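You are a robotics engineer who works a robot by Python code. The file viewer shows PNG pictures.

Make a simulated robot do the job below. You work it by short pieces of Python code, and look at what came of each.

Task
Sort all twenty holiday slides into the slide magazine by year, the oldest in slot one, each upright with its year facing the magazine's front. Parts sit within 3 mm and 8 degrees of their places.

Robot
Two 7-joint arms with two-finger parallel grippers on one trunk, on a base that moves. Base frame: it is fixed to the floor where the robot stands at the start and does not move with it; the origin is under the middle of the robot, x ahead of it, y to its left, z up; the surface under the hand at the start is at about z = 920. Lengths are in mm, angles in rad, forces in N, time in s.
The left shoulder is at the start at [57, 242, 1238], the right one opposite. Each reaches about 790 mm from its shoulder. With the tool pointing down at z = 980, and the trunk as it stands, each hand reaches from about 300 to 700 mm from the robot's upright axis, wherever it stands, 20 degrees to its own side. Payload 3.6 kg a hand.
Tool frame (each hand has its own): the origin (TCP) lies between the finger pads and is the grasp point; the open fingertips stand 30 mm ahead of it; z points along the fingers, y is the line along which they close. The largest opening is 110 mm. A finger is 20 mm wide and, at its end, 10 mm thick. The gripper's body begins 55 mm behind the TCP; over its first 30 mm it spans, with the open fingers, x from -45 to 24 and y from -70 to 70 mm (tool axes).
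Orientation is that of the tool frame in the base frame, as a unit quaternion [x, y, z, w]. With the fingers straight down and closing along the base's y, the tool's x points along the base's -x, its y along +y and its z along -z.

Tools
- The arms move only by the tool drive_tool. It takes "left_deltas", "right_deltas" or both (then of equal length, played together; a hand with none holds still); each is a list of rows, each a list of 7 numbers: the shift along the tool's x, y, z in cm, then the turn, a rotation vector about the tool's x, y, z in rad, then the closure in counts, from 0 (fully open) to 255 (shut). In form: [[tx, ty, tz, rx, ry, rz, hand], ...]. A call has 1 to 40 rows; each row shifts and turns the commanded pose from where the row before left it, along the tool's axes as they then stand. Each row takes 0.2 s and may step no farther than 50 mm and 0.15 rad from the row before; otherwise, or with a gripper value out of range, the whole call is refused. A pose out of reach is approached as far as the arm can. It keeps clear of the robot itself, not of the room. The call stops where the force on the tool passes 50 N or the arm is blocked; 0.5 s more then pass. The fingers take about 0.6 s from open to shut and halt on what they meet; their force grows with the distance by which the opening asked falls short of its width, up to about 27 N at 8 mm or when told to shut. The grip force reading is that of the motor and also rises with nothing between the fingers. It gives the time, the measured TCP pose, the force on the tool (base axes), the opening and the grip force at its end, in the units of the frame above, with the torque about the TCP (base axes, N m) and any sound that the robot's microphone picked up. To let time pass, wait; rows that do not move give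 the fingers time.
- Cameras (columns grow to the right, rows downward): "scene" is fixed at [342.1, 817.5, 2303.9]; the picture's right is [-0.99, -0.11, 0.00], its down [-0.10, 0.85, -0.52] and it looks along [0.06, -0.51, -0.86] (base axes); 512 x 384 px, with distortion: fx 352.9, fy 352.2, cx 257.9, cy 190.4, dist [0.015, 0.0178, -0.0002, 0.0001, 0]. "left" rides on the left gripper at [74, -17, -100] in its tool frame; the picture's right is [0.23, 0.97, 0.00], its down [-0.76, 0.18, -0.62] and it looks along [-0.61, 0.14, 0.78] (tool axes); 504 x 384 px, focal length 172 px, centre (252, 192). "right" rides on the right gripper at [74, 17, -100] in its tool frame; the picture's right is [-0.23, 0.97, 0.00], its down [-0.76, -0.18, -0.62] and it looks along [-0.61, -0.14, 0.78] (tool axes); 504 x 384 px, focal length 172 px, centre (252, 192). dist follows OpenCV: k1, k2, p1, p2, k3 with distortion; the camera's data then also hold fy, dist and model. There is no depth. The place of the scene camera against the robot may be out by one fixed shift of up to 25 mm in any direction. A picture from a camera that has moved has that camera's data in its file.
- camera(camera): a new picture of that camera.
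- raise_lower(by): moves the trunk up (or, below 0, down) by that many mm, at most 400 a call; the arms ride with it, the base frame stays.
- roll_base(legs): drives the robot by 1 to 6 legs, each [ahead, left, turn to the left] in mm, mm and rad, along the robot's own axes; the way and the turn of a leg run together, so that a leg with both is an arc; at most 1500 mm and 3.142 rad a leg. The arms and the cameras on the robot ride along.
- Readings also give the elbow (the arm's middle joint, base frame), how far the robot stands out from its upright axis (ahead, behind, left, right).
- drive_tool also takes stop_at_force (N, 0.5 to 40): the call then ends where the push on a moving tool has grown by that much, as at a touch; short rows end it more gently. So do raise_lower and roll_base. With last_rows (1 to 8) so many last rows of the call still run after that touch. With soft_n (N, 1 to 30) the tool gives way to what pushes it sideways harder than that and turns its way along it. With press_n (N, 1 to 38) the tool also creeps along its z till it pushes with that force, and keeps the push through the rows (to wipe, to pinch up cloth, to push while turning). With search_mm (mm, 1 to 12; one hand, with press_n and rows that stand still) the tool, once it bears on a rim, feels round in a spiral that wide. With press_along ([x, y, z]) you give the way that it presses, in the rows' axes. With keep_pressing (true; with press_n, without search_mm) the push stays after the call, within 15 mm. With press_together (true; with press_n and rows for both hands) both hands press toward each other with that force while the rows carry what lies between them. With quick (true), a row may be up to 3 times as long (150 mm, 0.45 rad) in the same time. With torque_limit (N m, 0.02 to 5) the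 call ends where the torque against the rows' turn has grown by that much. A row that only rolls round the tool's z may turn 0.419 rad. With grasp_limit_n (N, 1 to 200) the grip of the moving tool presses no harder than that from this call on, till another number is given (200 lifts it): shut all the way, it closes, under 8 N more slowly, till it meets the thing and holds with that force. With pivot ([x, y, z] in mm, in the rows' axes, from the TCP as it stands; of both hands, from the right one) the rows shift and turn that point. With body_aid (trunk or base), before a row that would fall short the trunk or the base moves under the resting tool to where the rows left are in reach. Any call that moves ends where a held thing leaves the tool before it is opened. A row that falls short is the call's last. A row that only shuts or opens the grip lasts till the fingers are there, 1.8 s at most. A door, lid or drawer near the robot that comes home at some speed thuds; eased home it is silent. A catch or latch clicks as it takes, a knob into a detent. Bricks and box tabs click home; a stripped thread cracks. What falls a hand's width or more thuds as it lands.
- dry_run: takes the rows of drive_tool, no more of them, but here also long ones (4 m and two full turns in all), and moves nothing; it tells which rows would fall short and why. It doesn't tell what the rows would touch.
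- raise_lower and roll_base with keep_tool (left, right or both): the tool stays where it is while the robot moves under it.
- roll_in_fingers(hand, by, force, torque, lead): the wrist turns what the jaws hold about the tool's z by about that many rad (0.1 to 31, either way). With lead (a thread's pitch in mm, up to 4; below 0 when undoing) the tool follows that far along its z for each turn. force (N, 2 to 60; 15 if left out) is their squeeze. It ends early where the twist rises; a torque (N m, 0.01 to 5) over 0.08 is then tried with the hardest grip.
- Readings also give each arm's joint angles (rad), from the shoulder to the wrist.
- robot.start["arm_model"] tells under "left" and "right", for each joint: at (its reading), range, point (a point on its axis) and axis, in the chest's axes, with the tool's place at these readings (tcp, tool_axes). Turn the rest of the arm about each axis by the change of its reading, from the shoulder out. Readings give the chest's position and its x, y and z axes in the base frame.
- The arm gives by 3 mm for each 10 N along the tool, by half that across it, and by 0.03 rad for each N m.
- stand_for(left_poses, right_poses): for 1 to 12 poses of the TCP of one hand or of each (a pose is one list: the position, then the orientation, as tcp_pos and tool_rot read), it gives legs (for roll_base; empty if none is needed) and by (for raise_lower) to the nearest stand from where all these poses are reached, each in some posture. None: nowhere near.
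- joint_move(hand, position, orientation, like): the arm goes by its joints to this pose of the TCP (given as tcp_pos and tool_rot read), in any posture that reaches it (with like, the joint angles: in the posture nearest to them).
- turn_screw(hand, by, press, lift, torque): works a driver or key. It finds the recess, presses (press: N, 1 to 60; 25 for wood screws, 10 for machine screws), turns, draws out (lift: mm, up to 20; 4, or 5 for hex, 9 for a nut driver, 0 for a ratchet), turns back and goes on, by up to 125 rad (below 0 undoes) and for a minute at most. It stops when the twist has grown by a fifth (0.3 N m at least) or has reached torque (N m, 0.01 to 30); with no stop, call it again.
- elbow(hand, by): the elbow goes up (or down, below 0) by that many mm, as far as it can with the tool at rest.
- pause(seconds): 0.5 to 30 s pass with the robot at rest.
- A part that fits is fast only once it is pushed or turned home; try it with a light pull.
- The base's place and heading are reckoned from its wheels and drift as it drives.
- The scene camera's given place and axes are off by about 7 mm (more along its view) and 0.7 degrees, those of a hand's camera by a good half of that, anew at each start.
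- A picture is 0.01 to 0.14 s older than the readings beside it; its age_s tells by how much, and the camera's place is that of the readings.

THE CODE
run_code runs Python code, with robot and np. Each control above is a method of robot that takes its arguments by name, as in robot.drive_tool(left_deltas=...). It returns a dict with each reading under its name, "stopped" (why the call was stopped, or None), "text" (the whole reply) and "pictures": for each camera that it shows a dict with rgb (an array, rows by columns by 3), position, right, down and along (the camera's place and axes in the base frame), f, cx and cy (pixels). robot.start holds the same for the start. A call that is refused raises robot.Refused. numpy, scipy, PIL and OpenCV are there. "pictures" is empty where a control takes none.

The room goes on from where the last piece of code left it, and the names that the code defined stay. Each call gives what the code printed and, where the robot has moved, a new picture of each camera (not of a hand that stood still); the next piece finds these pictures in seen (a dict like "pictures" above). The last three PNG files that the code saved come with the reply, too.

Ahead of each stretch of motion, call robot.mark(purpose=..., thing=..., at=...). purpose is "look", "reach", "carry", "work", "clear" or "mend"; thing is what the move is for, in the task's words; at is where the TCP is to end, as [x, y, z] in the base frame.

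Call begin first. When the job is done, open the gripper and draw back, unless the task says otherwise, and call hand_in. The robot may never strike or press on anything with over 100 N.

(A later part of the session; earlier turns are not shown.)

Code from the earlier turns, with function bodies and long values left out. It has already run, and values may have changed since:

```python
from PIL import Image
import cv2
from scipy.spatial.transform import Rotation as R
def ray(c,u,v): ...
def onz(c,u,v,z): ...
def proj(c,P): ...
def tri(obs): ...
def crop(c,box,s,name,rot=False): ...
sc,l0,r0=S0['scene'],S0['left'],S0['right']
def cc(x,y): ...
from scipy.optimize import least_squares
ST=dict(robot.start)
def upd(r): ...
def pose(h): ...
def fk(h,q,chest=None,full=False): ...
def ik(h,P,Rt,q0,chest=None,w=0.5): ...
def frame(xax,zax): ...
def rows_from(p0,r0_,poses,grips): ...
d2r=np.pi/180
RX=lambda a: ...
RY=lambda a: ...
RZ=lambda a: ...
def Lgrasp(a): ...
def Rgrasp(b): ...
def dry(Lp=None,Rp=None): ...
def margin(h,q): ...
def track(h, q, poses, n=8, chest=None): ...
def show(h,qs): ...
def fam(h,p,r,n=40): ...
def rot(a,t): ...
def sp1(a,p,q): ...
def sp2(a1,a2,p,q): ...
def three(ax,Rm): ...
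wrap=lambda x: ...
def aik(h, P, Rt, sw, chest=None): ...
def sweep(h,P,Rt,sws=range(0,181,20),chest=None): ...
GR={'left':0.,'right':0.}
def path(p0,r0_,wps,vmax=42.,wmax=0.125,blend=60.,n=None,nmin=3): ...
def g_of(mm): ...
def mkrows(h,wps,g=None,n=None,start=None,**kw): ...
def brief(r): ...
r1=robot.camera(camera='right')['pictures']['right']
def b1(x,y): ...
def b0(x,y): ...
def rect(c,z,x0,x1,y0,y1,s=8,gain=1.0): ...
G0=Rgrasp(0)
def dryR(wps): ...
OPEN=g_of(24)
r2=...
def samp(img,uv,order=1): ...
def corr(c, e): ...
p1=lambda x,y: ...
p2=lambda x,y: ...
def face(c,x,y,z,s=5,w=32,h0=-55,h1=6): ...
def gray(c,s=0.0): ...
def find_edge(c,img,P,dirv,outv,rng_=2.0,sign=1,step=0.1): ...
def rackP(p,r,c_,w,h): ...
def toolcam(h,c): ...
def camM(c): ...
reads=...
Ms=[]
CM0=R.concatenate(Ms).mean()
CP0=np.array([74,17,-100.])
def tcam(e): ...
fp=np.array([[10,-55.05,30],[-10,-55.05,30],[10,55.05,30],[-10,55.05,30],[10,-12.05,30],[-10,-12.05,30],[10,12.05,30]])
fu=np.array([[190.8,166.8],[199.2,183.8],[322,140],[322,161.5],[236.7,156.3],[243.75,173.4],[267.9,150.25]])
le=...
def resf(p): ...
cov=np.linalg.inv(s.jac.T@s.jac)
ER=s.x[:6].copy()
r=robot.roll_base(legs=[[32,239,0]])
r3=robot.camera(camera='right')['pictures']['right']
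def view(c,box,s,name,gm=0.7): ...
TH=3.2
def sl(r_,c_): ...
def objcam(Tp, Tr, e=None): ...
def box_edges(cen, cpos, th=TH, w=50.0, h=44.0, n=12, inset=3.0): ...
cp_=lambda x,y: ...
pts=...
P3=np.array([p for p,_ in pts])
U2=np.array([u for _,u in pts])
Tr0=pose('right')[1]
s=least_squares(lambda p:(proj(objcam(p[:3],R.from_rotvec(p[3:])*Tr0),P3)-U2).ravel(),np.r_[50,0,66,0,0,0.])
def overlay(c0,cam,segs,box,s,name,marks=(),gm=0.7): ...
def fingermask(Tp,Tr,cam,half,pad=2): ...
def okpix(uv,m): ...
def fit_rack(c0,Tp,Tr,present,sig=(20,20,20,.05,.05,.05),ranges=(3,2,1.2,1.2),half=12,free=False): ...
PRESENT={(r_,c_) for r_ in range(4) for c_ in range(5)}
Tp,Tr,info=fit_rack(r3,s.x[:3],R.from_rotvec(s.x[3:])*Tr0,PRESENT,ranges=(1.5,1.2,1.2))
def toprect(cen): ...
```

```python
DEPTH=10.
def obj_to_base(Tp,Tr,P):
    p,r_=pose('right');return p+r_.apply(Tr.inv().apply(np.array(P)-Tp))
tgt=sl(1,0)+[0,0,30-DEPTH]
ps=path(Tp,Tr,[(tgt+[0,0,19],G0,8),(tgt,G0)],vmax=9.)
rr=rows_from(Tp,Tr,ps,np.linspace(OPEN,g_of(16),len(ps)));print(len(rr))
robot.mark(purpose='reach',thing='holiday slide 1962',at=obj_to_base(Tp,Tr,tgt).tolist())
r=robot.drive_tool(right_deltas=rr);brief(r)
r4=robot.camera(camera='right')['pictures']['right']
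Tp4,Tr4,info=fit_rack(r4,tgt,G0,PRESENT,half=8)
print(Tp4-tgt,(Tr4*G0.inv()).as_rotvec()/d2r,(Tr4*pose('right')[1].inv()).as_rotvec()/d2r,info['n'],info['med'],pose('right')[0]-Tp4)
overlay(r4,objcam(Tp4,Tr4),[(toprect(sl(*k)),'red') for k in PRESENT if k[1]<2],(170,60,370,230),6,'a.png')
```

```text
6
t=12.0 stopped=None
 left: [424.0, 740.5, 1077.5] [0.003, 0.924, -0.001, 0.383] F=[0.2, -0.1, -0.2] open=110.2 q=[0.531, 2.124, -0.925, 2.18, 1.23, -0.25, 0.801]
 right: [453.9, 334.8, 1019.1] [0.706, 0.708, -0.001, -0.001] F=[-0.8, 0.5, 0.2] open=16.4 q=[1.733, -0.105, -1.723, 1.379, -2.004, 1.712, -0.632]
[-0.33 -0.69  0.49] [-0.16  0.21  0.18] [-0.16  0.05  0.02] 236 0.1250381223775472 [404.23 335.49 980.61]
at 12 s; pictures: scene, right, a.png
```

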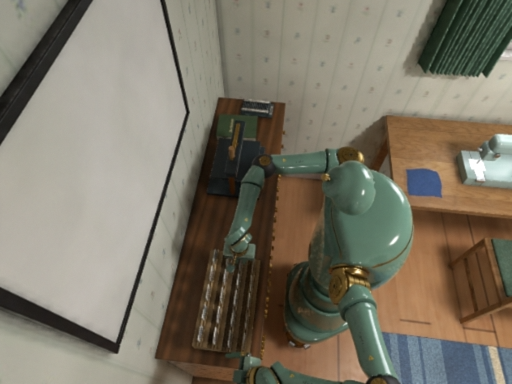

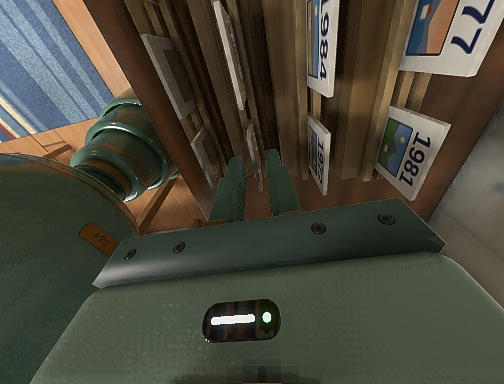

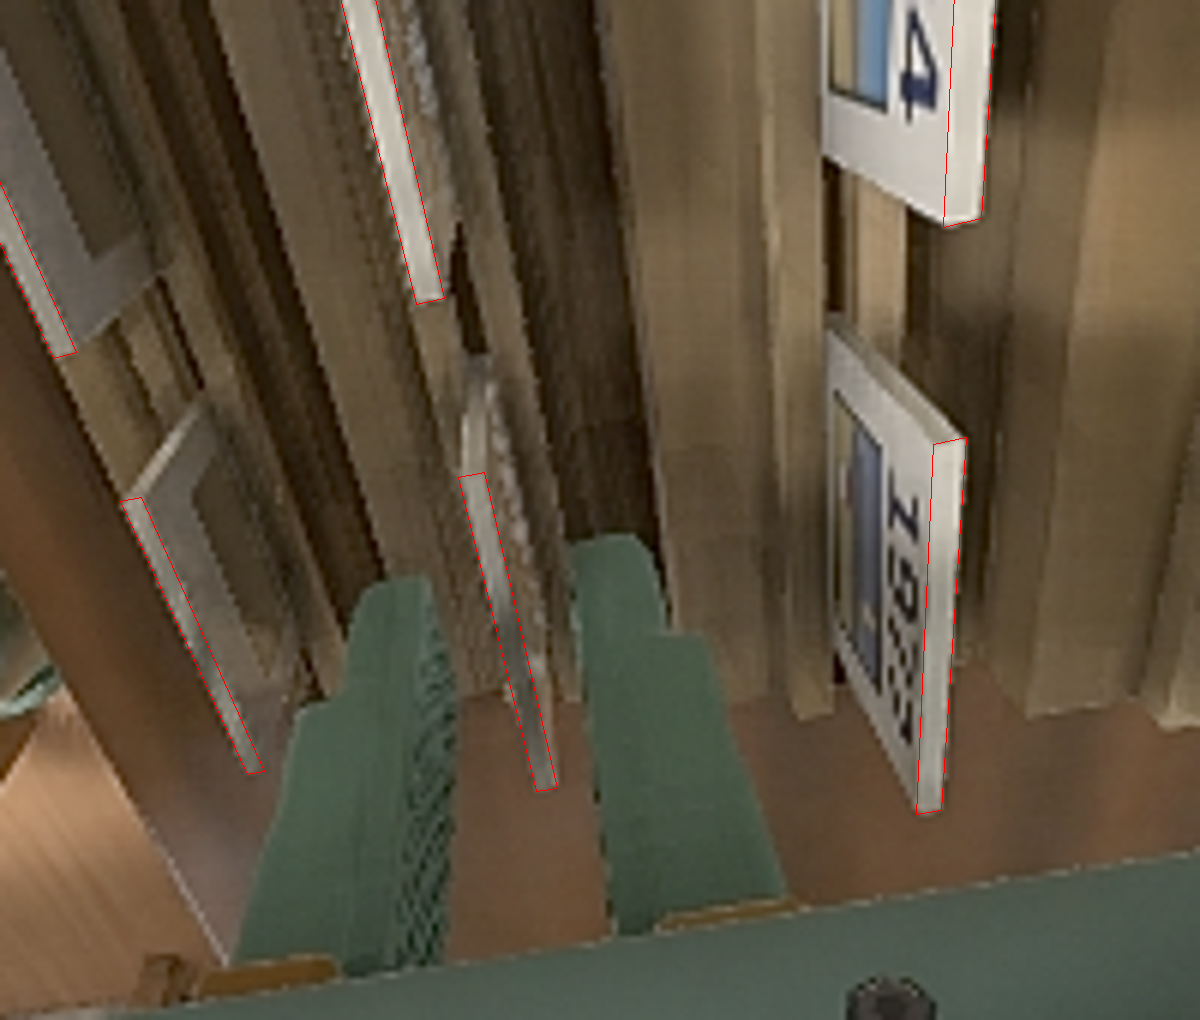

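```python
Tp,Tr=Tp4,Tr4
up=np.array([12,0,125.])
ps=path(Tp,Tr,[(Tp+[0,0,60],Tr,35),(up,Tr)],vmax=24.)
rr=[[0,0,0,0,0,0,255.],[0,0,0,0,0,0,255.]]+rows_from(Tp,Tr,ps,[255]*len(ps));print(len(rr));GR['right']=255.
robot.mark(purpose='carry',thing='holiday slide 1962',at=obj_to_base(Tp,Tr,up).tolist())
r=robot.drive_tool(right_deltas=rr);brief(r);print(r['right_grip_force'])
r5=robot.camera(camera='right')['pictures']['right']
def held_segs(dx=0,dep=DEPTH,dy=0):
    z0=30-dep;out=[]
    for y in(-1.6,1.6): out.append((np.array([[25+dx,y+dy,z0],[25+dx,y+dy,z0+50],[-25+dx,y+dy,z0+50],[-25+dx,y+dy,z0],[25+dx,y+dy,z0]]),'red'))
    return out
a=overlay(r5,tcam(ER),[],(220,100,290,220),10,None);b=overlay(r5,tcam(ER),held_segs(0.7,9.5),(220,100,290,220),10,None)
o=Image.new('RGB',(1400,1200));o.paste(a,(0,0));o.paste(b,(700,0));o.save('a.png')
```

```text
9
t=14.5 stopped=None
 left: [423.9, 740.5, 1077.4] [0.003, 0.924, -0.001, 0.383] F=[-0.3, -0.7, -0.5] open=110.2 q=[0.531, 2.124, -0.925, 2.18, 1.23, -0.25, 0.801]
 right: [415.6, 334.4, 1104.8] [0.706, 0.708, 0.0, -0.001] F=[0.1, 1.2, 0.1] open=2.1 q=[1.902, -0.079, -1.618, 1.518, -1.918, 1.836, -0.574]
27.0
at 15 s; pictures: scene, right, a.png
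```

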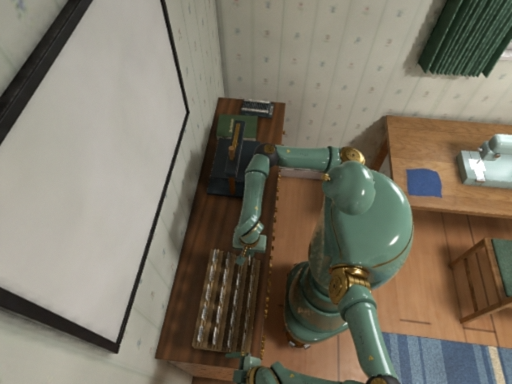

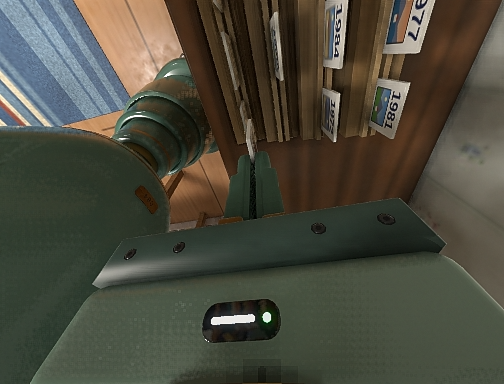

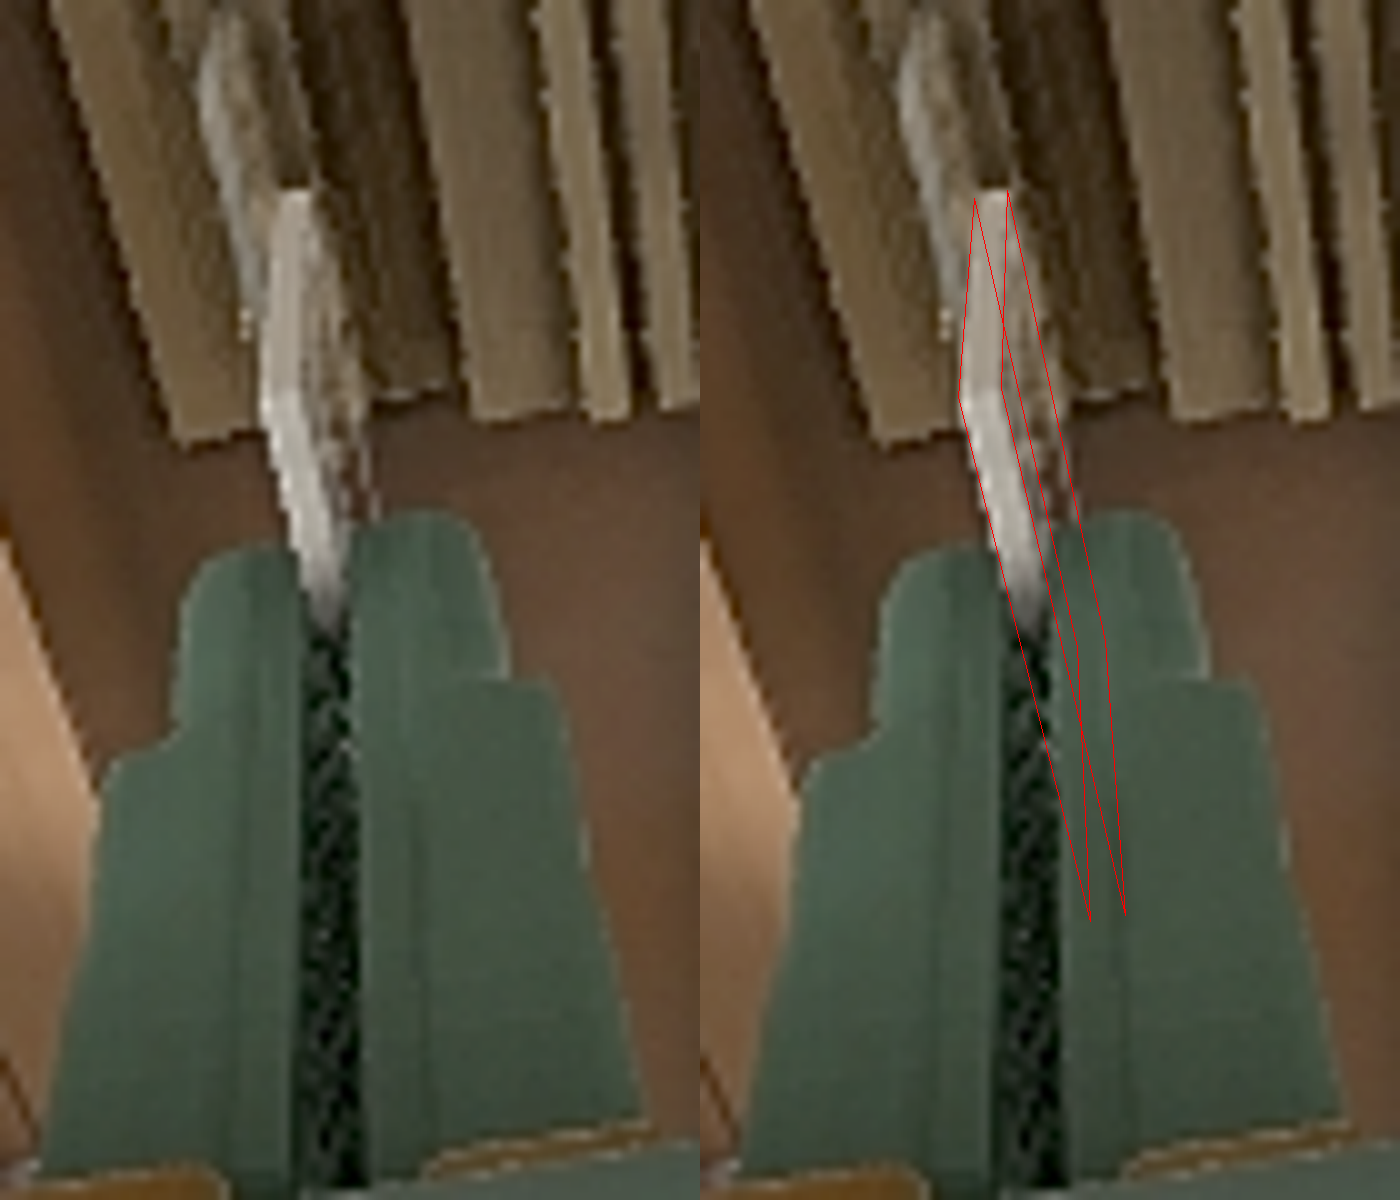

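```python
def rcam(c):  # calibrated right camera in the base frame, from a picture's own data
    Rt=R.from_matrix(camM(c))*CM0.inv();return objcam(c['position']-Rt.apply(CP0),Rt)
k1,k0=rcam(r1),rcam(r0);MP={}
for n,a,b in [('base FL',(655,805),(480,148)),('base FR',(848,455),(120,215)),('no',(572,678),(432,292)),('ni',(607,622),(388,305)),('fi',(740,428),(185,340)),('fo',(762,392),(138,352))]:
    MP[n]=tri([(k1,*b1(*a)),(k0,*b0(*b))]);print(n,MP[n])
hov=(MP['ni'][0]+MP['fi'][0])/2+[3.5-7,-3,0];hov[2]=1062;GM=RZ(-2.5)*G0;print(hov)
robot.mark(purpose='carry',thing='holiday slide 1962',at=hov.tolist())
r=robot.roll_base(legs=[[0,-200,0]]);brief(r);print(r['robot x, y, heading'])
rr=mkrows('right',[(np.array([400,-60,1110.]),G0,100),(np.array([400,-400,1105.]),GM,100),(hov,GM)]);d=robot.dry_run(right_deltas=rr);print(len(rr),d['text'])
if 'every row' in d['text']:
    r=robot.drive_tool(right_deltas=rr);brief(r)
    r6=robot.camera(camera='right')['pictures']['right'];P6=pose('right')
    view(r6,(210,70,390,200),8,'a.png',0.6)
```

```text
base FL (array([ 406.18, -493.06,  930.31]), [0.37335103301321043, 0.2120474570523958])
base FR (array([ 402.47, -593.03,  929.04]), [0.9310801771393228, 0.7020680619789587])
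no (array([ 428.28, -502.12,  956.49]), [1.1117012320841415, 0.5665688488293071])
ni (array([ 428.63, -515.29,  956.13]), [0.8101417616071335, 0.4289475952917579])
fi (array([ 426.39, -572.76,  954.1 ]), [0.7356107383848467, 0.45634572633487436])
fo (array([ 426.06, -584.21,  955.61]), [0.6325246556713615, 0.4020139908286565])
[ 424.01 -547.03 1062.  ]
t=16.4 stopped=None
 left: [422.5, 546.0, 1078.0] [0.003, 0.924, -0.001, 0.383] F=[0.4, -0.7, -0.9] open=110.2 q=[0.531, 2.124, -0.925, 2.18, 1.23, -0.25, 0.801]
 right: [416.3, 140.5, 1104.1] [0.706, 0.708, 0.0, -0.002] F=[0.6, 0.0, 0.0] open=2.1 q=[1.902, -0.079, -1.618, 1.518, -1.918, 1.836, -0.574]
[28.7, 40.8, -0.005]
19 every row is in reach
t=20.8 stopped=None
 left: [423.4, 547.7, 1077.1] [0.003, 0.924, -0.001, 0.383] F=[-1.1, -0.2, 0.0] open=110.2 q=[0.531, 2.124, -0.925, 2.18, 1.23, -0.25, 0.801]
 right: [423.3, -547.5, 1061.9] [0.72, 0.694, -0.002, 0.0] F=[0.4, -0.3, -0.1] open=2.1 q=[2.028, 1.503, -1.894, 1.478, -2.192, 1.957, -2.204]
at 21 s; pictures: scene, right, left, a.png
```

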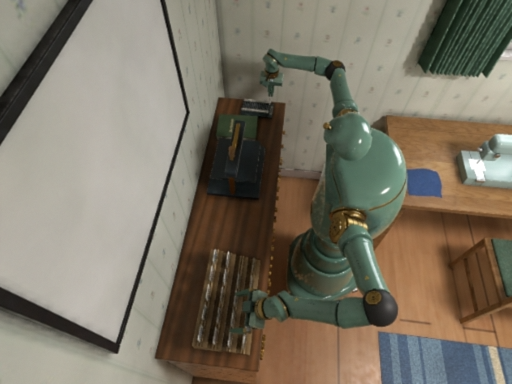

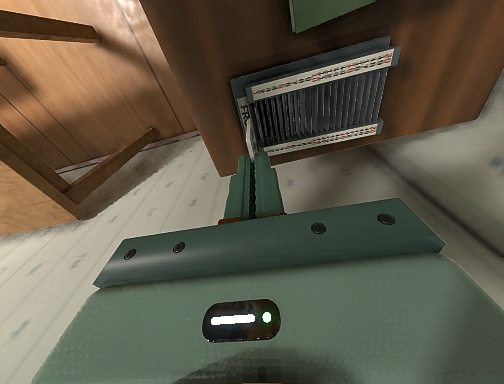

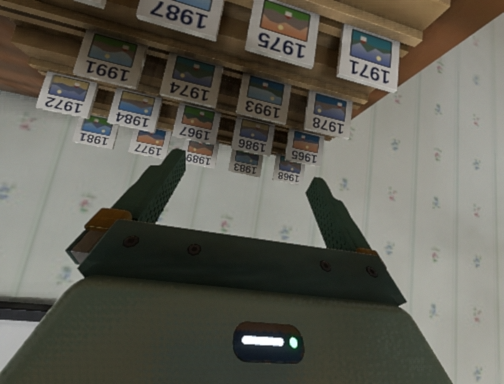

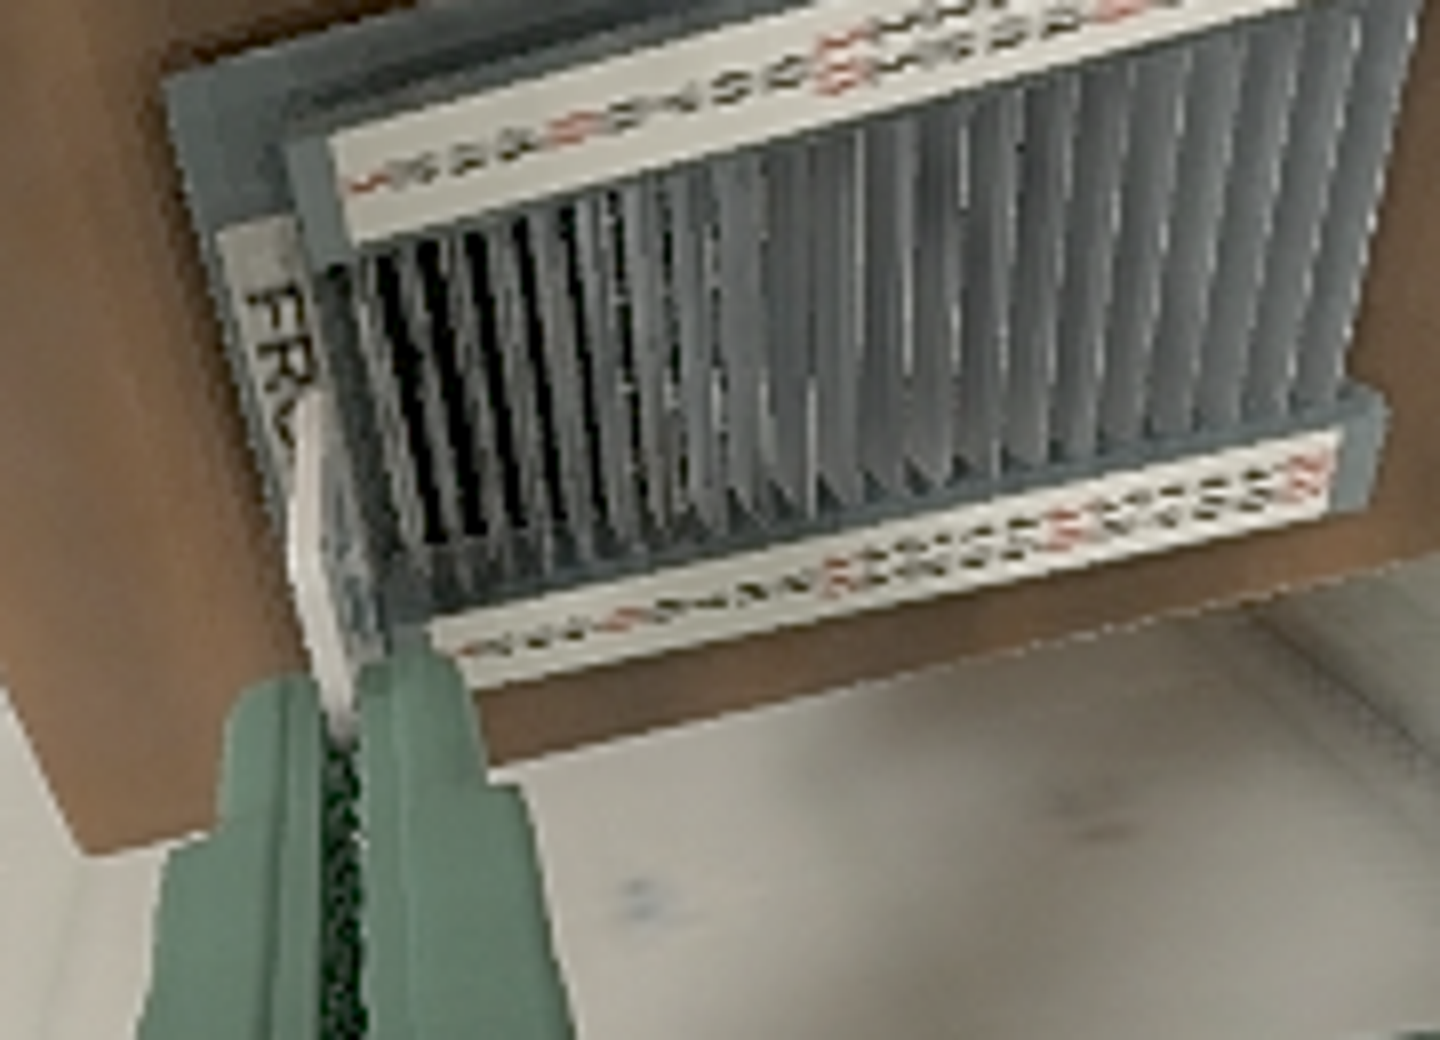

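```python
k6=objcam(*P6);c6=lambda x,y:(210+x/8,70+y/8)
for n,(x,y) in dict(no=(328,133),ni=(355,245),fi=(430,620),fiB=(1342,428),foB=(1328,512)).items(): print(n,onz(k6,*c6(x,y),955.5),onz(rcam(r6),*c6(x,y),955.5))
def mag_edges(g):
    L,a,b=g[:3];out=[];t=np.linspace(2,L-2,40);w=np.linspace(a+1.5,b-1.5,8)
    for sg in(1,-1):
        out.append((np.c_[t,np.full(40,sg*a),0*t],[1,0,0],[0,-sg,0],('a',sg)));out.append((np.c_[t,np.full(40,sg*b),0*t],[1,0,0],[0,sg,0],('b',sg)))
        out.append((np.c_[0*w,sg*w,0*w],[0,1,0],[-1,0,0],('f',sg)));out.append((np.c_[0*w+L,sg*w,0*w],[0,1,0],[1,0,0],('k',sg)))
    return out
def heldmask(Tp,Tr,cam,m,pad=2):
    V=np.array([[x,y,z] for x in(-26,26) for y in(-2,2) for z in(19,71)]);m2=np.zeros_like(m)
    cv2.fillConvexPoly(m2,cv2.convexHull(np.round(proj(cam,Tp+Tr.apply(V))-.5).astype(np.int32)),1)
    return m|cv2.dilate(m2,np.ones((2*pad+1,2*pad+1),np.uint8))
def fit_mag(c0,Tp,Tr,g,sig=(20,20,1.5,.003,.003,.05),gsig=(1e-3,1e-3,1e-3),ranges=(2.5,1.5,1.2),half=1.6,held=True,filled=()):
    img=gray(c0);cam=objcam(Tp,Tr);m=fingermask(Tp,Tr,cam,half);p=np.zeros(10)
    if held: m=heldmask(Tp,Tr,cam,m)
    for k in filled:
        V=np.array([[slotx(k)+x,y,z] for x in(-4,4) for y in(-28,28) for z in(-5,STOP+1)]);m2=np.zeros_like(m)
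        cv2.fillConvexPoly(m2,cv2.convexHull(np.round(proj(cam,V)-.5).astype(np.int32)),1);m=m|cv2.dilate(m2,np.ones((5,5),np.uint8))
    C=lambda p:objcam(Tp+p[:3],R.from_rotvec(p[3:6])*Tr)
    for rg in ranges:
        cam=C(p);obs=[]
        for i,(P,d,o,tag) in enumerate(mag_edges(g+p[7:])):
            ok=okpix(proj(cam,P),m);idx=np.nonzero(ok)[0]
            if not len(idx): continue
            uv,n,st=find_edge(cam,img,P[ok],d,o,rg,-1);gd=st>0.035
            if gd.any(): obs.append((i,idx[gd],uv[gd],n[gd],np.minimum(st[gd]/0.1,1)))
        def raw(p):
            E=mag_edges(g+p[7:]);cam=C(p);return np.concatenate([((proj(cam,E[i][0][idx])-uv)*n).sum(1)+p[6] for i,idx,uv,n,w in obs])
        w=np.concatenate([o[4] for o in obs])
        s=least_squares(lambda p:np.r_[raw(p)*w/0.3,p[:6]/sig,p[6]/0.2,p[7:]/gsig],p,loss='soft_l1',x_scale=[1,1,1,.005,.005,.005,.3,1,1,1]);p=s.x
    e=raw(p);cnt={''.join(map(str,mag_edges(g)[o[0]][3])):len(o[1]) for o in obs}
    return Tp+p[:3],R.from_rotvec(p[3:6])*Tr,dict(p=p,g=g+p[7:],n=len(e),med=np.median(np.abs(e)),uv=np.concatenate([o[2] for o in obs]),e=e,cnt=cnt,sd=np.sqrt(np.diag(np.linalg.inv(s.jac.T@s.jac))))
ni,fi,fiB=[onz(k6,*c6(*q),955.5) for q in((355,245),(430,620),(1342,428))]
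MY=np.arctan2(*(fiB-fi)[[1,0]])/d2r;MO=(ni+fi)/2;g0=np.array([np.linalg.norm(fiB-fi),np.linalg.norm(ni-fi)/2,np.linalg.norm(ni-fi)/2+13.5]);print(MY,MO,g0)
Tp6,Tr6,info=fit_mag(r6,RZ(-MY).apply(P6[0]-MO),RZ(-MY)*P6[1],g0,sig=(20,20,.01,.01,.01,.05),gsig=(5,5,5))
print(Tp6,(Tr6*G0.inv()).as_rotvec()/d2r,info['p'][3:6]/d2r,info['p'][6],info['g'],info['med'],info['cnt'],info['sd']);MG=info['g']
def rect2(c0,cam,z,x0,x1,y0,y1,s=8,gm=0.6):
    xs=np.arange(x0,x1,1/s)+.5/s;ys=np.arange(y1,y0,-1/s)-.5/s;X,Y=np.meshgrid(xs,ys)
    uv=(proj(cam,np.c_[X.ravel(),Y.ravel(),np.full(X.size,z)])-.5).astype(np.float32)
    im=cv2.remap(c0['rgb'],uv[:,0].reshape(X.shape),uv[:,1].reshape(X.shape),cv2.INTER_CUBIC);return (255*(im/255.)**gm).astype(np.uint8)
from PIL import ImageDraw
im=Image.fromarray(rect2(r6,objcam(Tp6,Tr6),0,-15,145,-50,50,10));d=ImageDraw.Draw(im)
for k in range(21):
    x=(15+MG[0]*k/20)*10;d.line([(x,60),(x,110)],fill='red');d.line([(x,890),(x,940)],fill='red')
im.save('a.png')
im=Image.fromarray(rect2(r6,objcam(Tp6,Tr6),-6,-15,145,-50,50,10));d=ImageDraw.Draw(im)
for k in range(21):
    x=(15+MG[0]*k/20)*10;d.line([(x,400),(x,440)],fill='red');d.line([(x,700),(x,740)],fill='red')
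im.save('b.png');print(objcam(Tp6,Tr6)['position'])
```

```text
no [ 431.29 -500.64  955.5 ] [ 431.65 -502.39  955.5 ]
ni [ 431.47 -514.18  955.5 ] [ 431.81 -516.01  955.5 ]
fi [ 429.83 -569.52  955.5 ] [ 430.07 -571.66  955.5 ]
fiB [ 565.09 -574.    955.5 ] [ 566.15 -576.41  955.5 ]
foB [ 565.35 -586.85  955.5 ] [ 566.38 -589.34  955.5 ]
-1.8970843015437333 [ 430.65 -541.85  955.5 ] [135.34  27.68  41.18]
[ -6.58  -5.28 106.4 ] [-0.42  0.31 -0.47] [-0.25  0.15 -0.26] 0.0912731995870592 [135.44  27.94  41.08] 0.10170467529886548 {'a1': 40, 'b1': 40, 'f1': 8, 'k1': 8, 'a-1': 39, 'b-1': 37, 'k-1': 8} [0.45 0.54 0.01 0.   0.   0.   0.12 0.54 0.15 0.13]
[  8.17  66.95 207.38]
at 21 s; pictures: a.png, b.png
```

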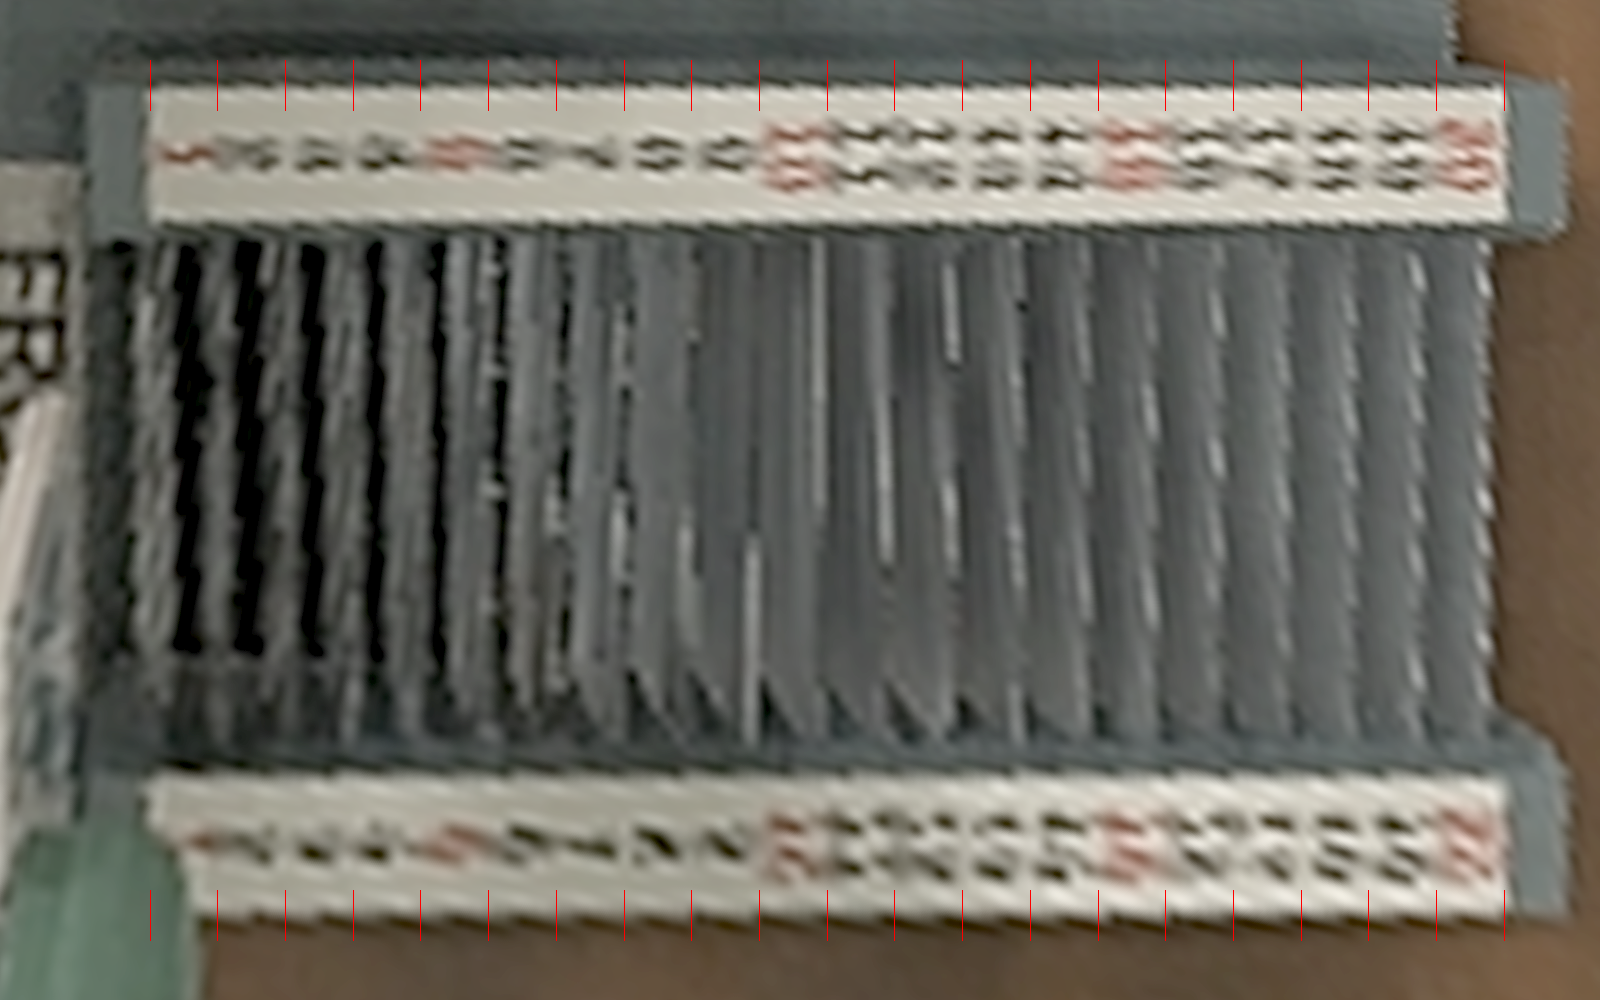

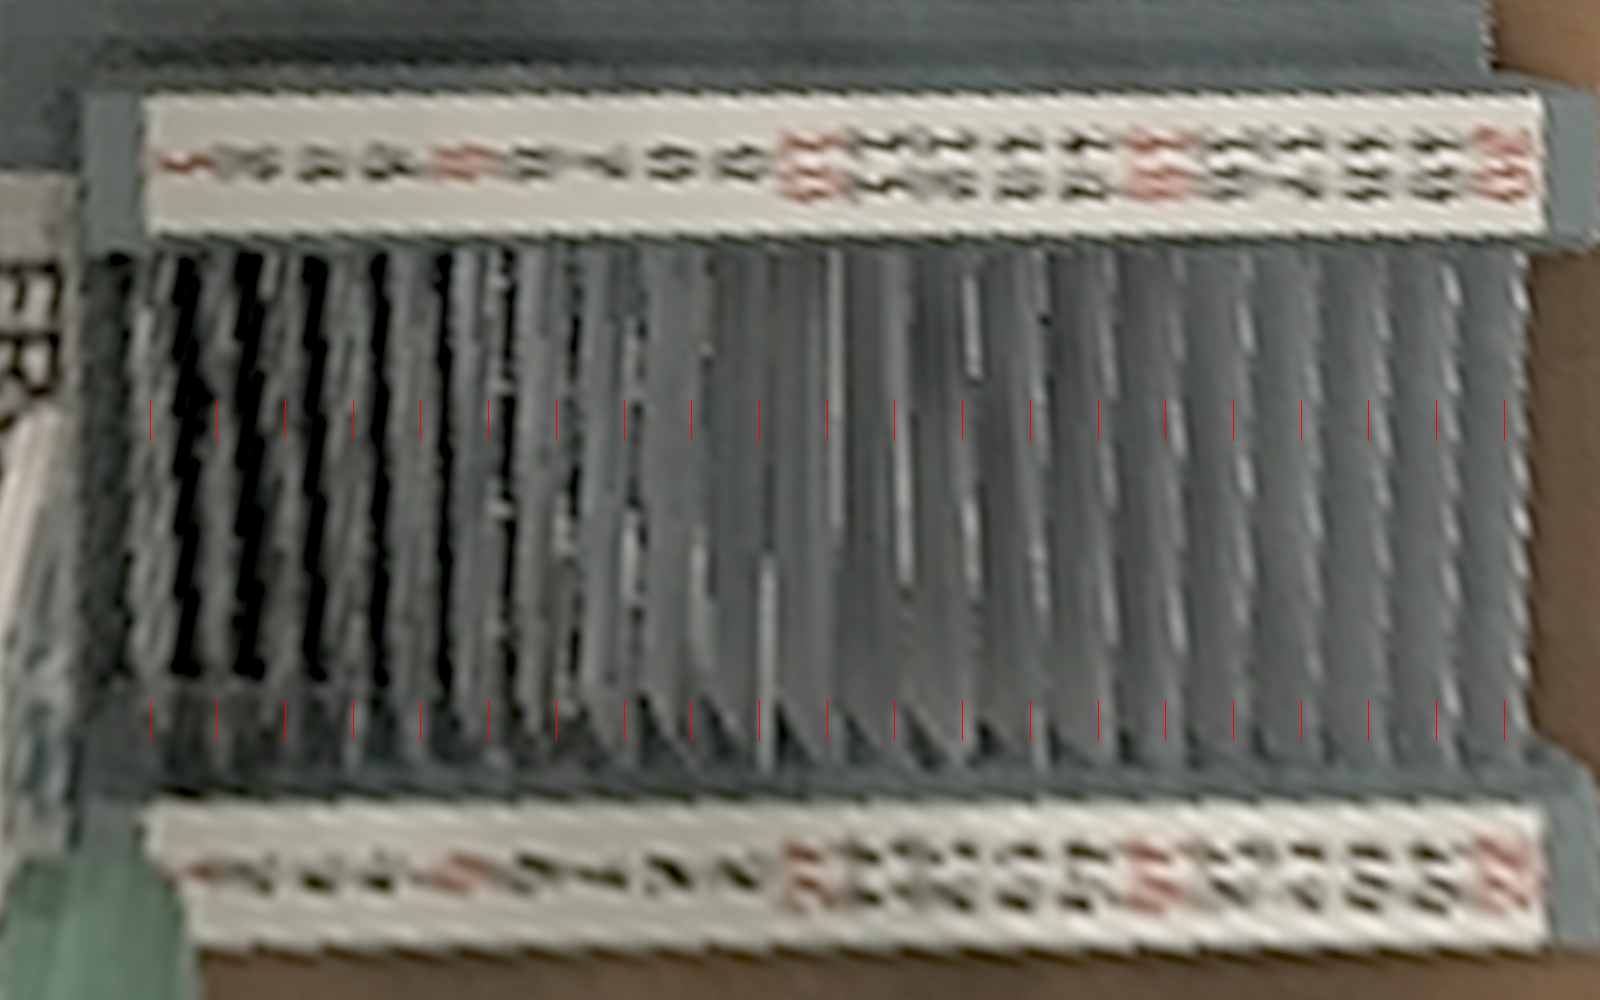

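```python
MG=np.array([136.,28.05,41.25]);STOP=25.
slotx=lambda k:(k-0.5)*MG[0]/20
def fit_held(c0,dx,dep):
    img=c0['rgb'][...,0].astype(float)/255;cam=tcam(ER);z0=30-dep;out=[]
    for P,d,o in((np.c_[np.full(8,25+dx),np.full(8,-1.6),np.linspace(z0+5,z0+45,8)],[0,0,1],[0,-1,0]),(np.c_[np.linspace(23,15,5)+dx,np.full(5,-1.6),np.full(5,z0)],[1,0,0],[0,-1,0]),(np.array([[25+dx,y,z0+50] for y in(-.6,0,.6)]),[0,1,0],[1,0,0])):
        uv,n,st=find_edge(cam,img,P,d,o,2.5,-1);e=((uv-proj(cam,P))*n).sum(1);g=st>0.03;out.append(np.round(np.median(e[g]),2) if g.any() else None)
    return out  # px outward: near side edge, top edge, bottom corner
print(fit_held(r5,0.7,9.5),fit_held(r6,0.7,9.5))
Tp,Tr,info=fit_mag(r6,Tp6,Tr6,MG,sig=(20,20,5,.01,.01,.05));print(Tp,(Tr*G0.inv()).as_rotvec()/d2r,(Tr*(RZ(-MY)*P6[1]).inv()).as_rotvec()/d2r)
tgt=np.array([slotx(1)-0.2,-0.7,73.])
ps=path(Tp,Tr,[(tgt+[0,0,12],G0,10),(tgt,G0)],vmax=10.)
robot.mark(purpose='carry',thing='holiday slide 1962',at=obj_to_base(Tp,Tr,tgt-[0,0,28]).tolist())
r=robot.drive_tool(right_deltas=rows_from(Tp,Tr,ps,[255]*len(ps)));brief(r)
r7=robot.camera(camera='right')['pictures']['right'];P7=pose('right')
Tp7,Tr7,info=fit_mag(r7,tgt,G0,MG,sig=(20,20,5,.01,.01,.05));print(Tp7-tgt,(Tr7*G0.inv()).as_rotvec()/d2r,(Tr7*(RZ(-MY)*P7[1]).inv()).as_rotvec()/d2r,info['med'],info['cnt'],fit_held(r7,0.7,9.5))
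def slotsegs(k): return [(np.array([[slotx(k)+s*3.4,-26,-3.5],[slotx(k)+s*3.4,26,-3.5]]),'yellow') for s in(-1,1)]
a=overlay(r7,tcam(ER),[],(225,80,295,190),10,None);b=overlay(r7,objcam(Tp7,Tr7),slotsegs(1)+slotsegs(3),(225,80,295,190),10,None)
o=Image.new('RGB',(1400,1100));o.paste(a,(0,0));o.paste(b,(700,0));o.save('a.png')
```

```text
[np.float64(0.0), np.float64(0.2), np.float64(0.4)] [np.float64(0.2), np.float64(0.2), np.float64(1.0)]
[ -6.5   -4.98 107.29] [-0.42  0.33 -0.48] [-0.25  0.17 -0.27]
t=22.9 stopped=None
 left: [423.4, 547.7, 1077.1] [0.003, 0.924, -0.001, 0.383] F=[-0.2, -0.3, 0.2] open=110.2 q=[0.531, 2.124, -0.925, 2.18, 1.23, -0.25, 0.801]
 right: [433.6, -542.3, 1028.7] [0.721, 0.693, 0.004, -0.001] F=[-0.4, -0.4, 0.2] open=2.1 q=[1.937, 1.471, -1.911, 1.452, -2.089, 1.796, -2.122]
[0.93 0.53 0.74] [ 0.1  -0.15 -0.48] [-0.3   0.09 -0.11] 0.10033959431912798 {'a1': 40, 'b1': 40, 'f1': 8, 'k1': 8, 'a-1': 31, 'b-1': 31, 'k-1': 8} [np.float64(0.1), np.float64(0.0), np.float64(0.3)]
at 23 s; pictures: scene, right, a.png
```

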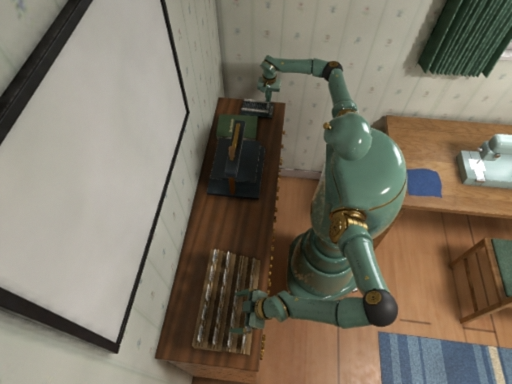

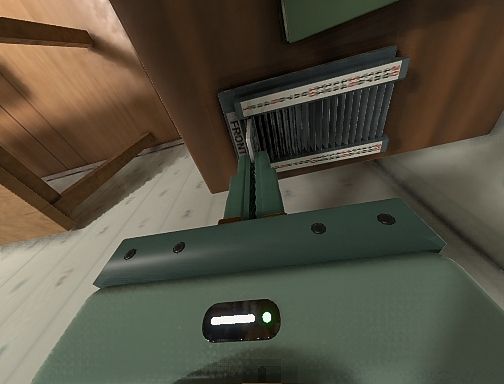

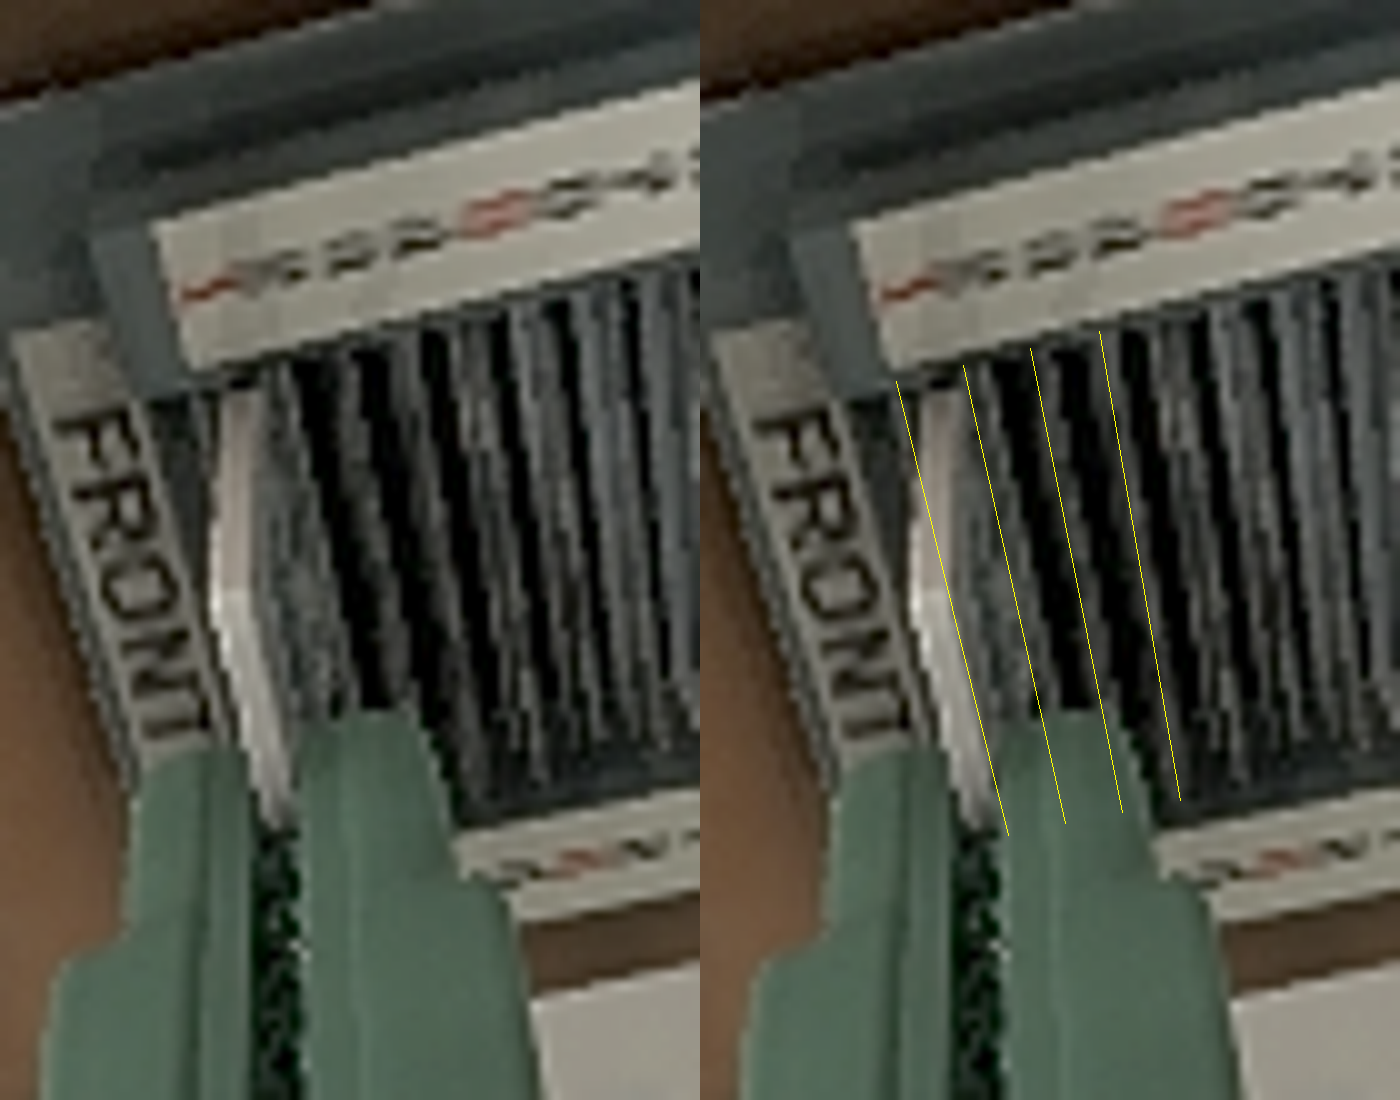

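```python
Tp,Tr=Tp7,Tr7;xy=np.array([slotx(1)-0.2,-0.7,0])
zs=[70.5,67,63,59,55,52,49.5,47.5,46,44.5,43,42]
ps=[(xy+[0,0,z],Tr) for z in zs]
robot.mark(purpose='carry',thing='holiday slide 1962',at=obj_to_base(Tp,Tr,xy+[0,0,45]).tolist())
r=robot.drive_tool(right_deltas=rows_from(Tp,Tr,ps,[255]*len(ps)),stop_at_force=3);brief(r);print(r['text'][:200])
r8=robot.camera(camera='right')['pictures']['right'];P8=pose('right')
Tp8,Tr8,info=fit_mag(r8,Tp+P8[0]-P7[0],G0,MG,sig=(20,20,5,.01,.01,.05));print(Tp8,(Tr8*G0.inv()).as_rotvec()/d2r,info['med'],info['cnt'],fit_held(r8,0.7,9.5))
b=overlay(r8,objcam(Tp8,Tr8),slotsegs(3),(215,80,315,190),9,'a.png')
```

```text
t=25.5 stopped=stopped in row 10 (right hand): the force on the tool changed by as much as was asked; the commanded pose now lies on the row's line, as far along as the tool got
 left: [423.3, 547.8, 1077.0] [0.002, 0.924, 0.0, 0.382] F=[-0.5, 0.3, -0.1] open=110.2 q=[0.531, 2.124, -0.925, 2.18, 1.23, -0.25, 0.801]
 right: [433.5, -542.5, 1002.3] [0.72, 0.694, 0.003, 0.0] F=[0.0, 0.6, 1.5] open=2.1 q=[1.869, 1.464, -1.923, 1.45, -2.04, 1.689, -2.073]
t: 25.5
left_tcp_pos: [423.3, 547.8, 1077.0]
left_tool_rot: [0.002, 0.924, 0.0, 0.382]
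left_force: [-0.5, 0.3, -0.1]
left_ft_torque: [0.01, 0.02, -0.03]
left_opening: 110.2
left_grip_force: 0.0
left_j
[ 3.27 -0.13 47.75] [-0.07 -0.07 -0.51] 0.08578335234307675 {'a1': 37, 'b1': 40, 'f1': 8, 'k1': 8, 'a-1': 31, 'b-1': 31, 'k-1': 8} [np.float64(0.1), np.float64(0.2), None]
at 25 s; pictures: scene, right, a.png
```

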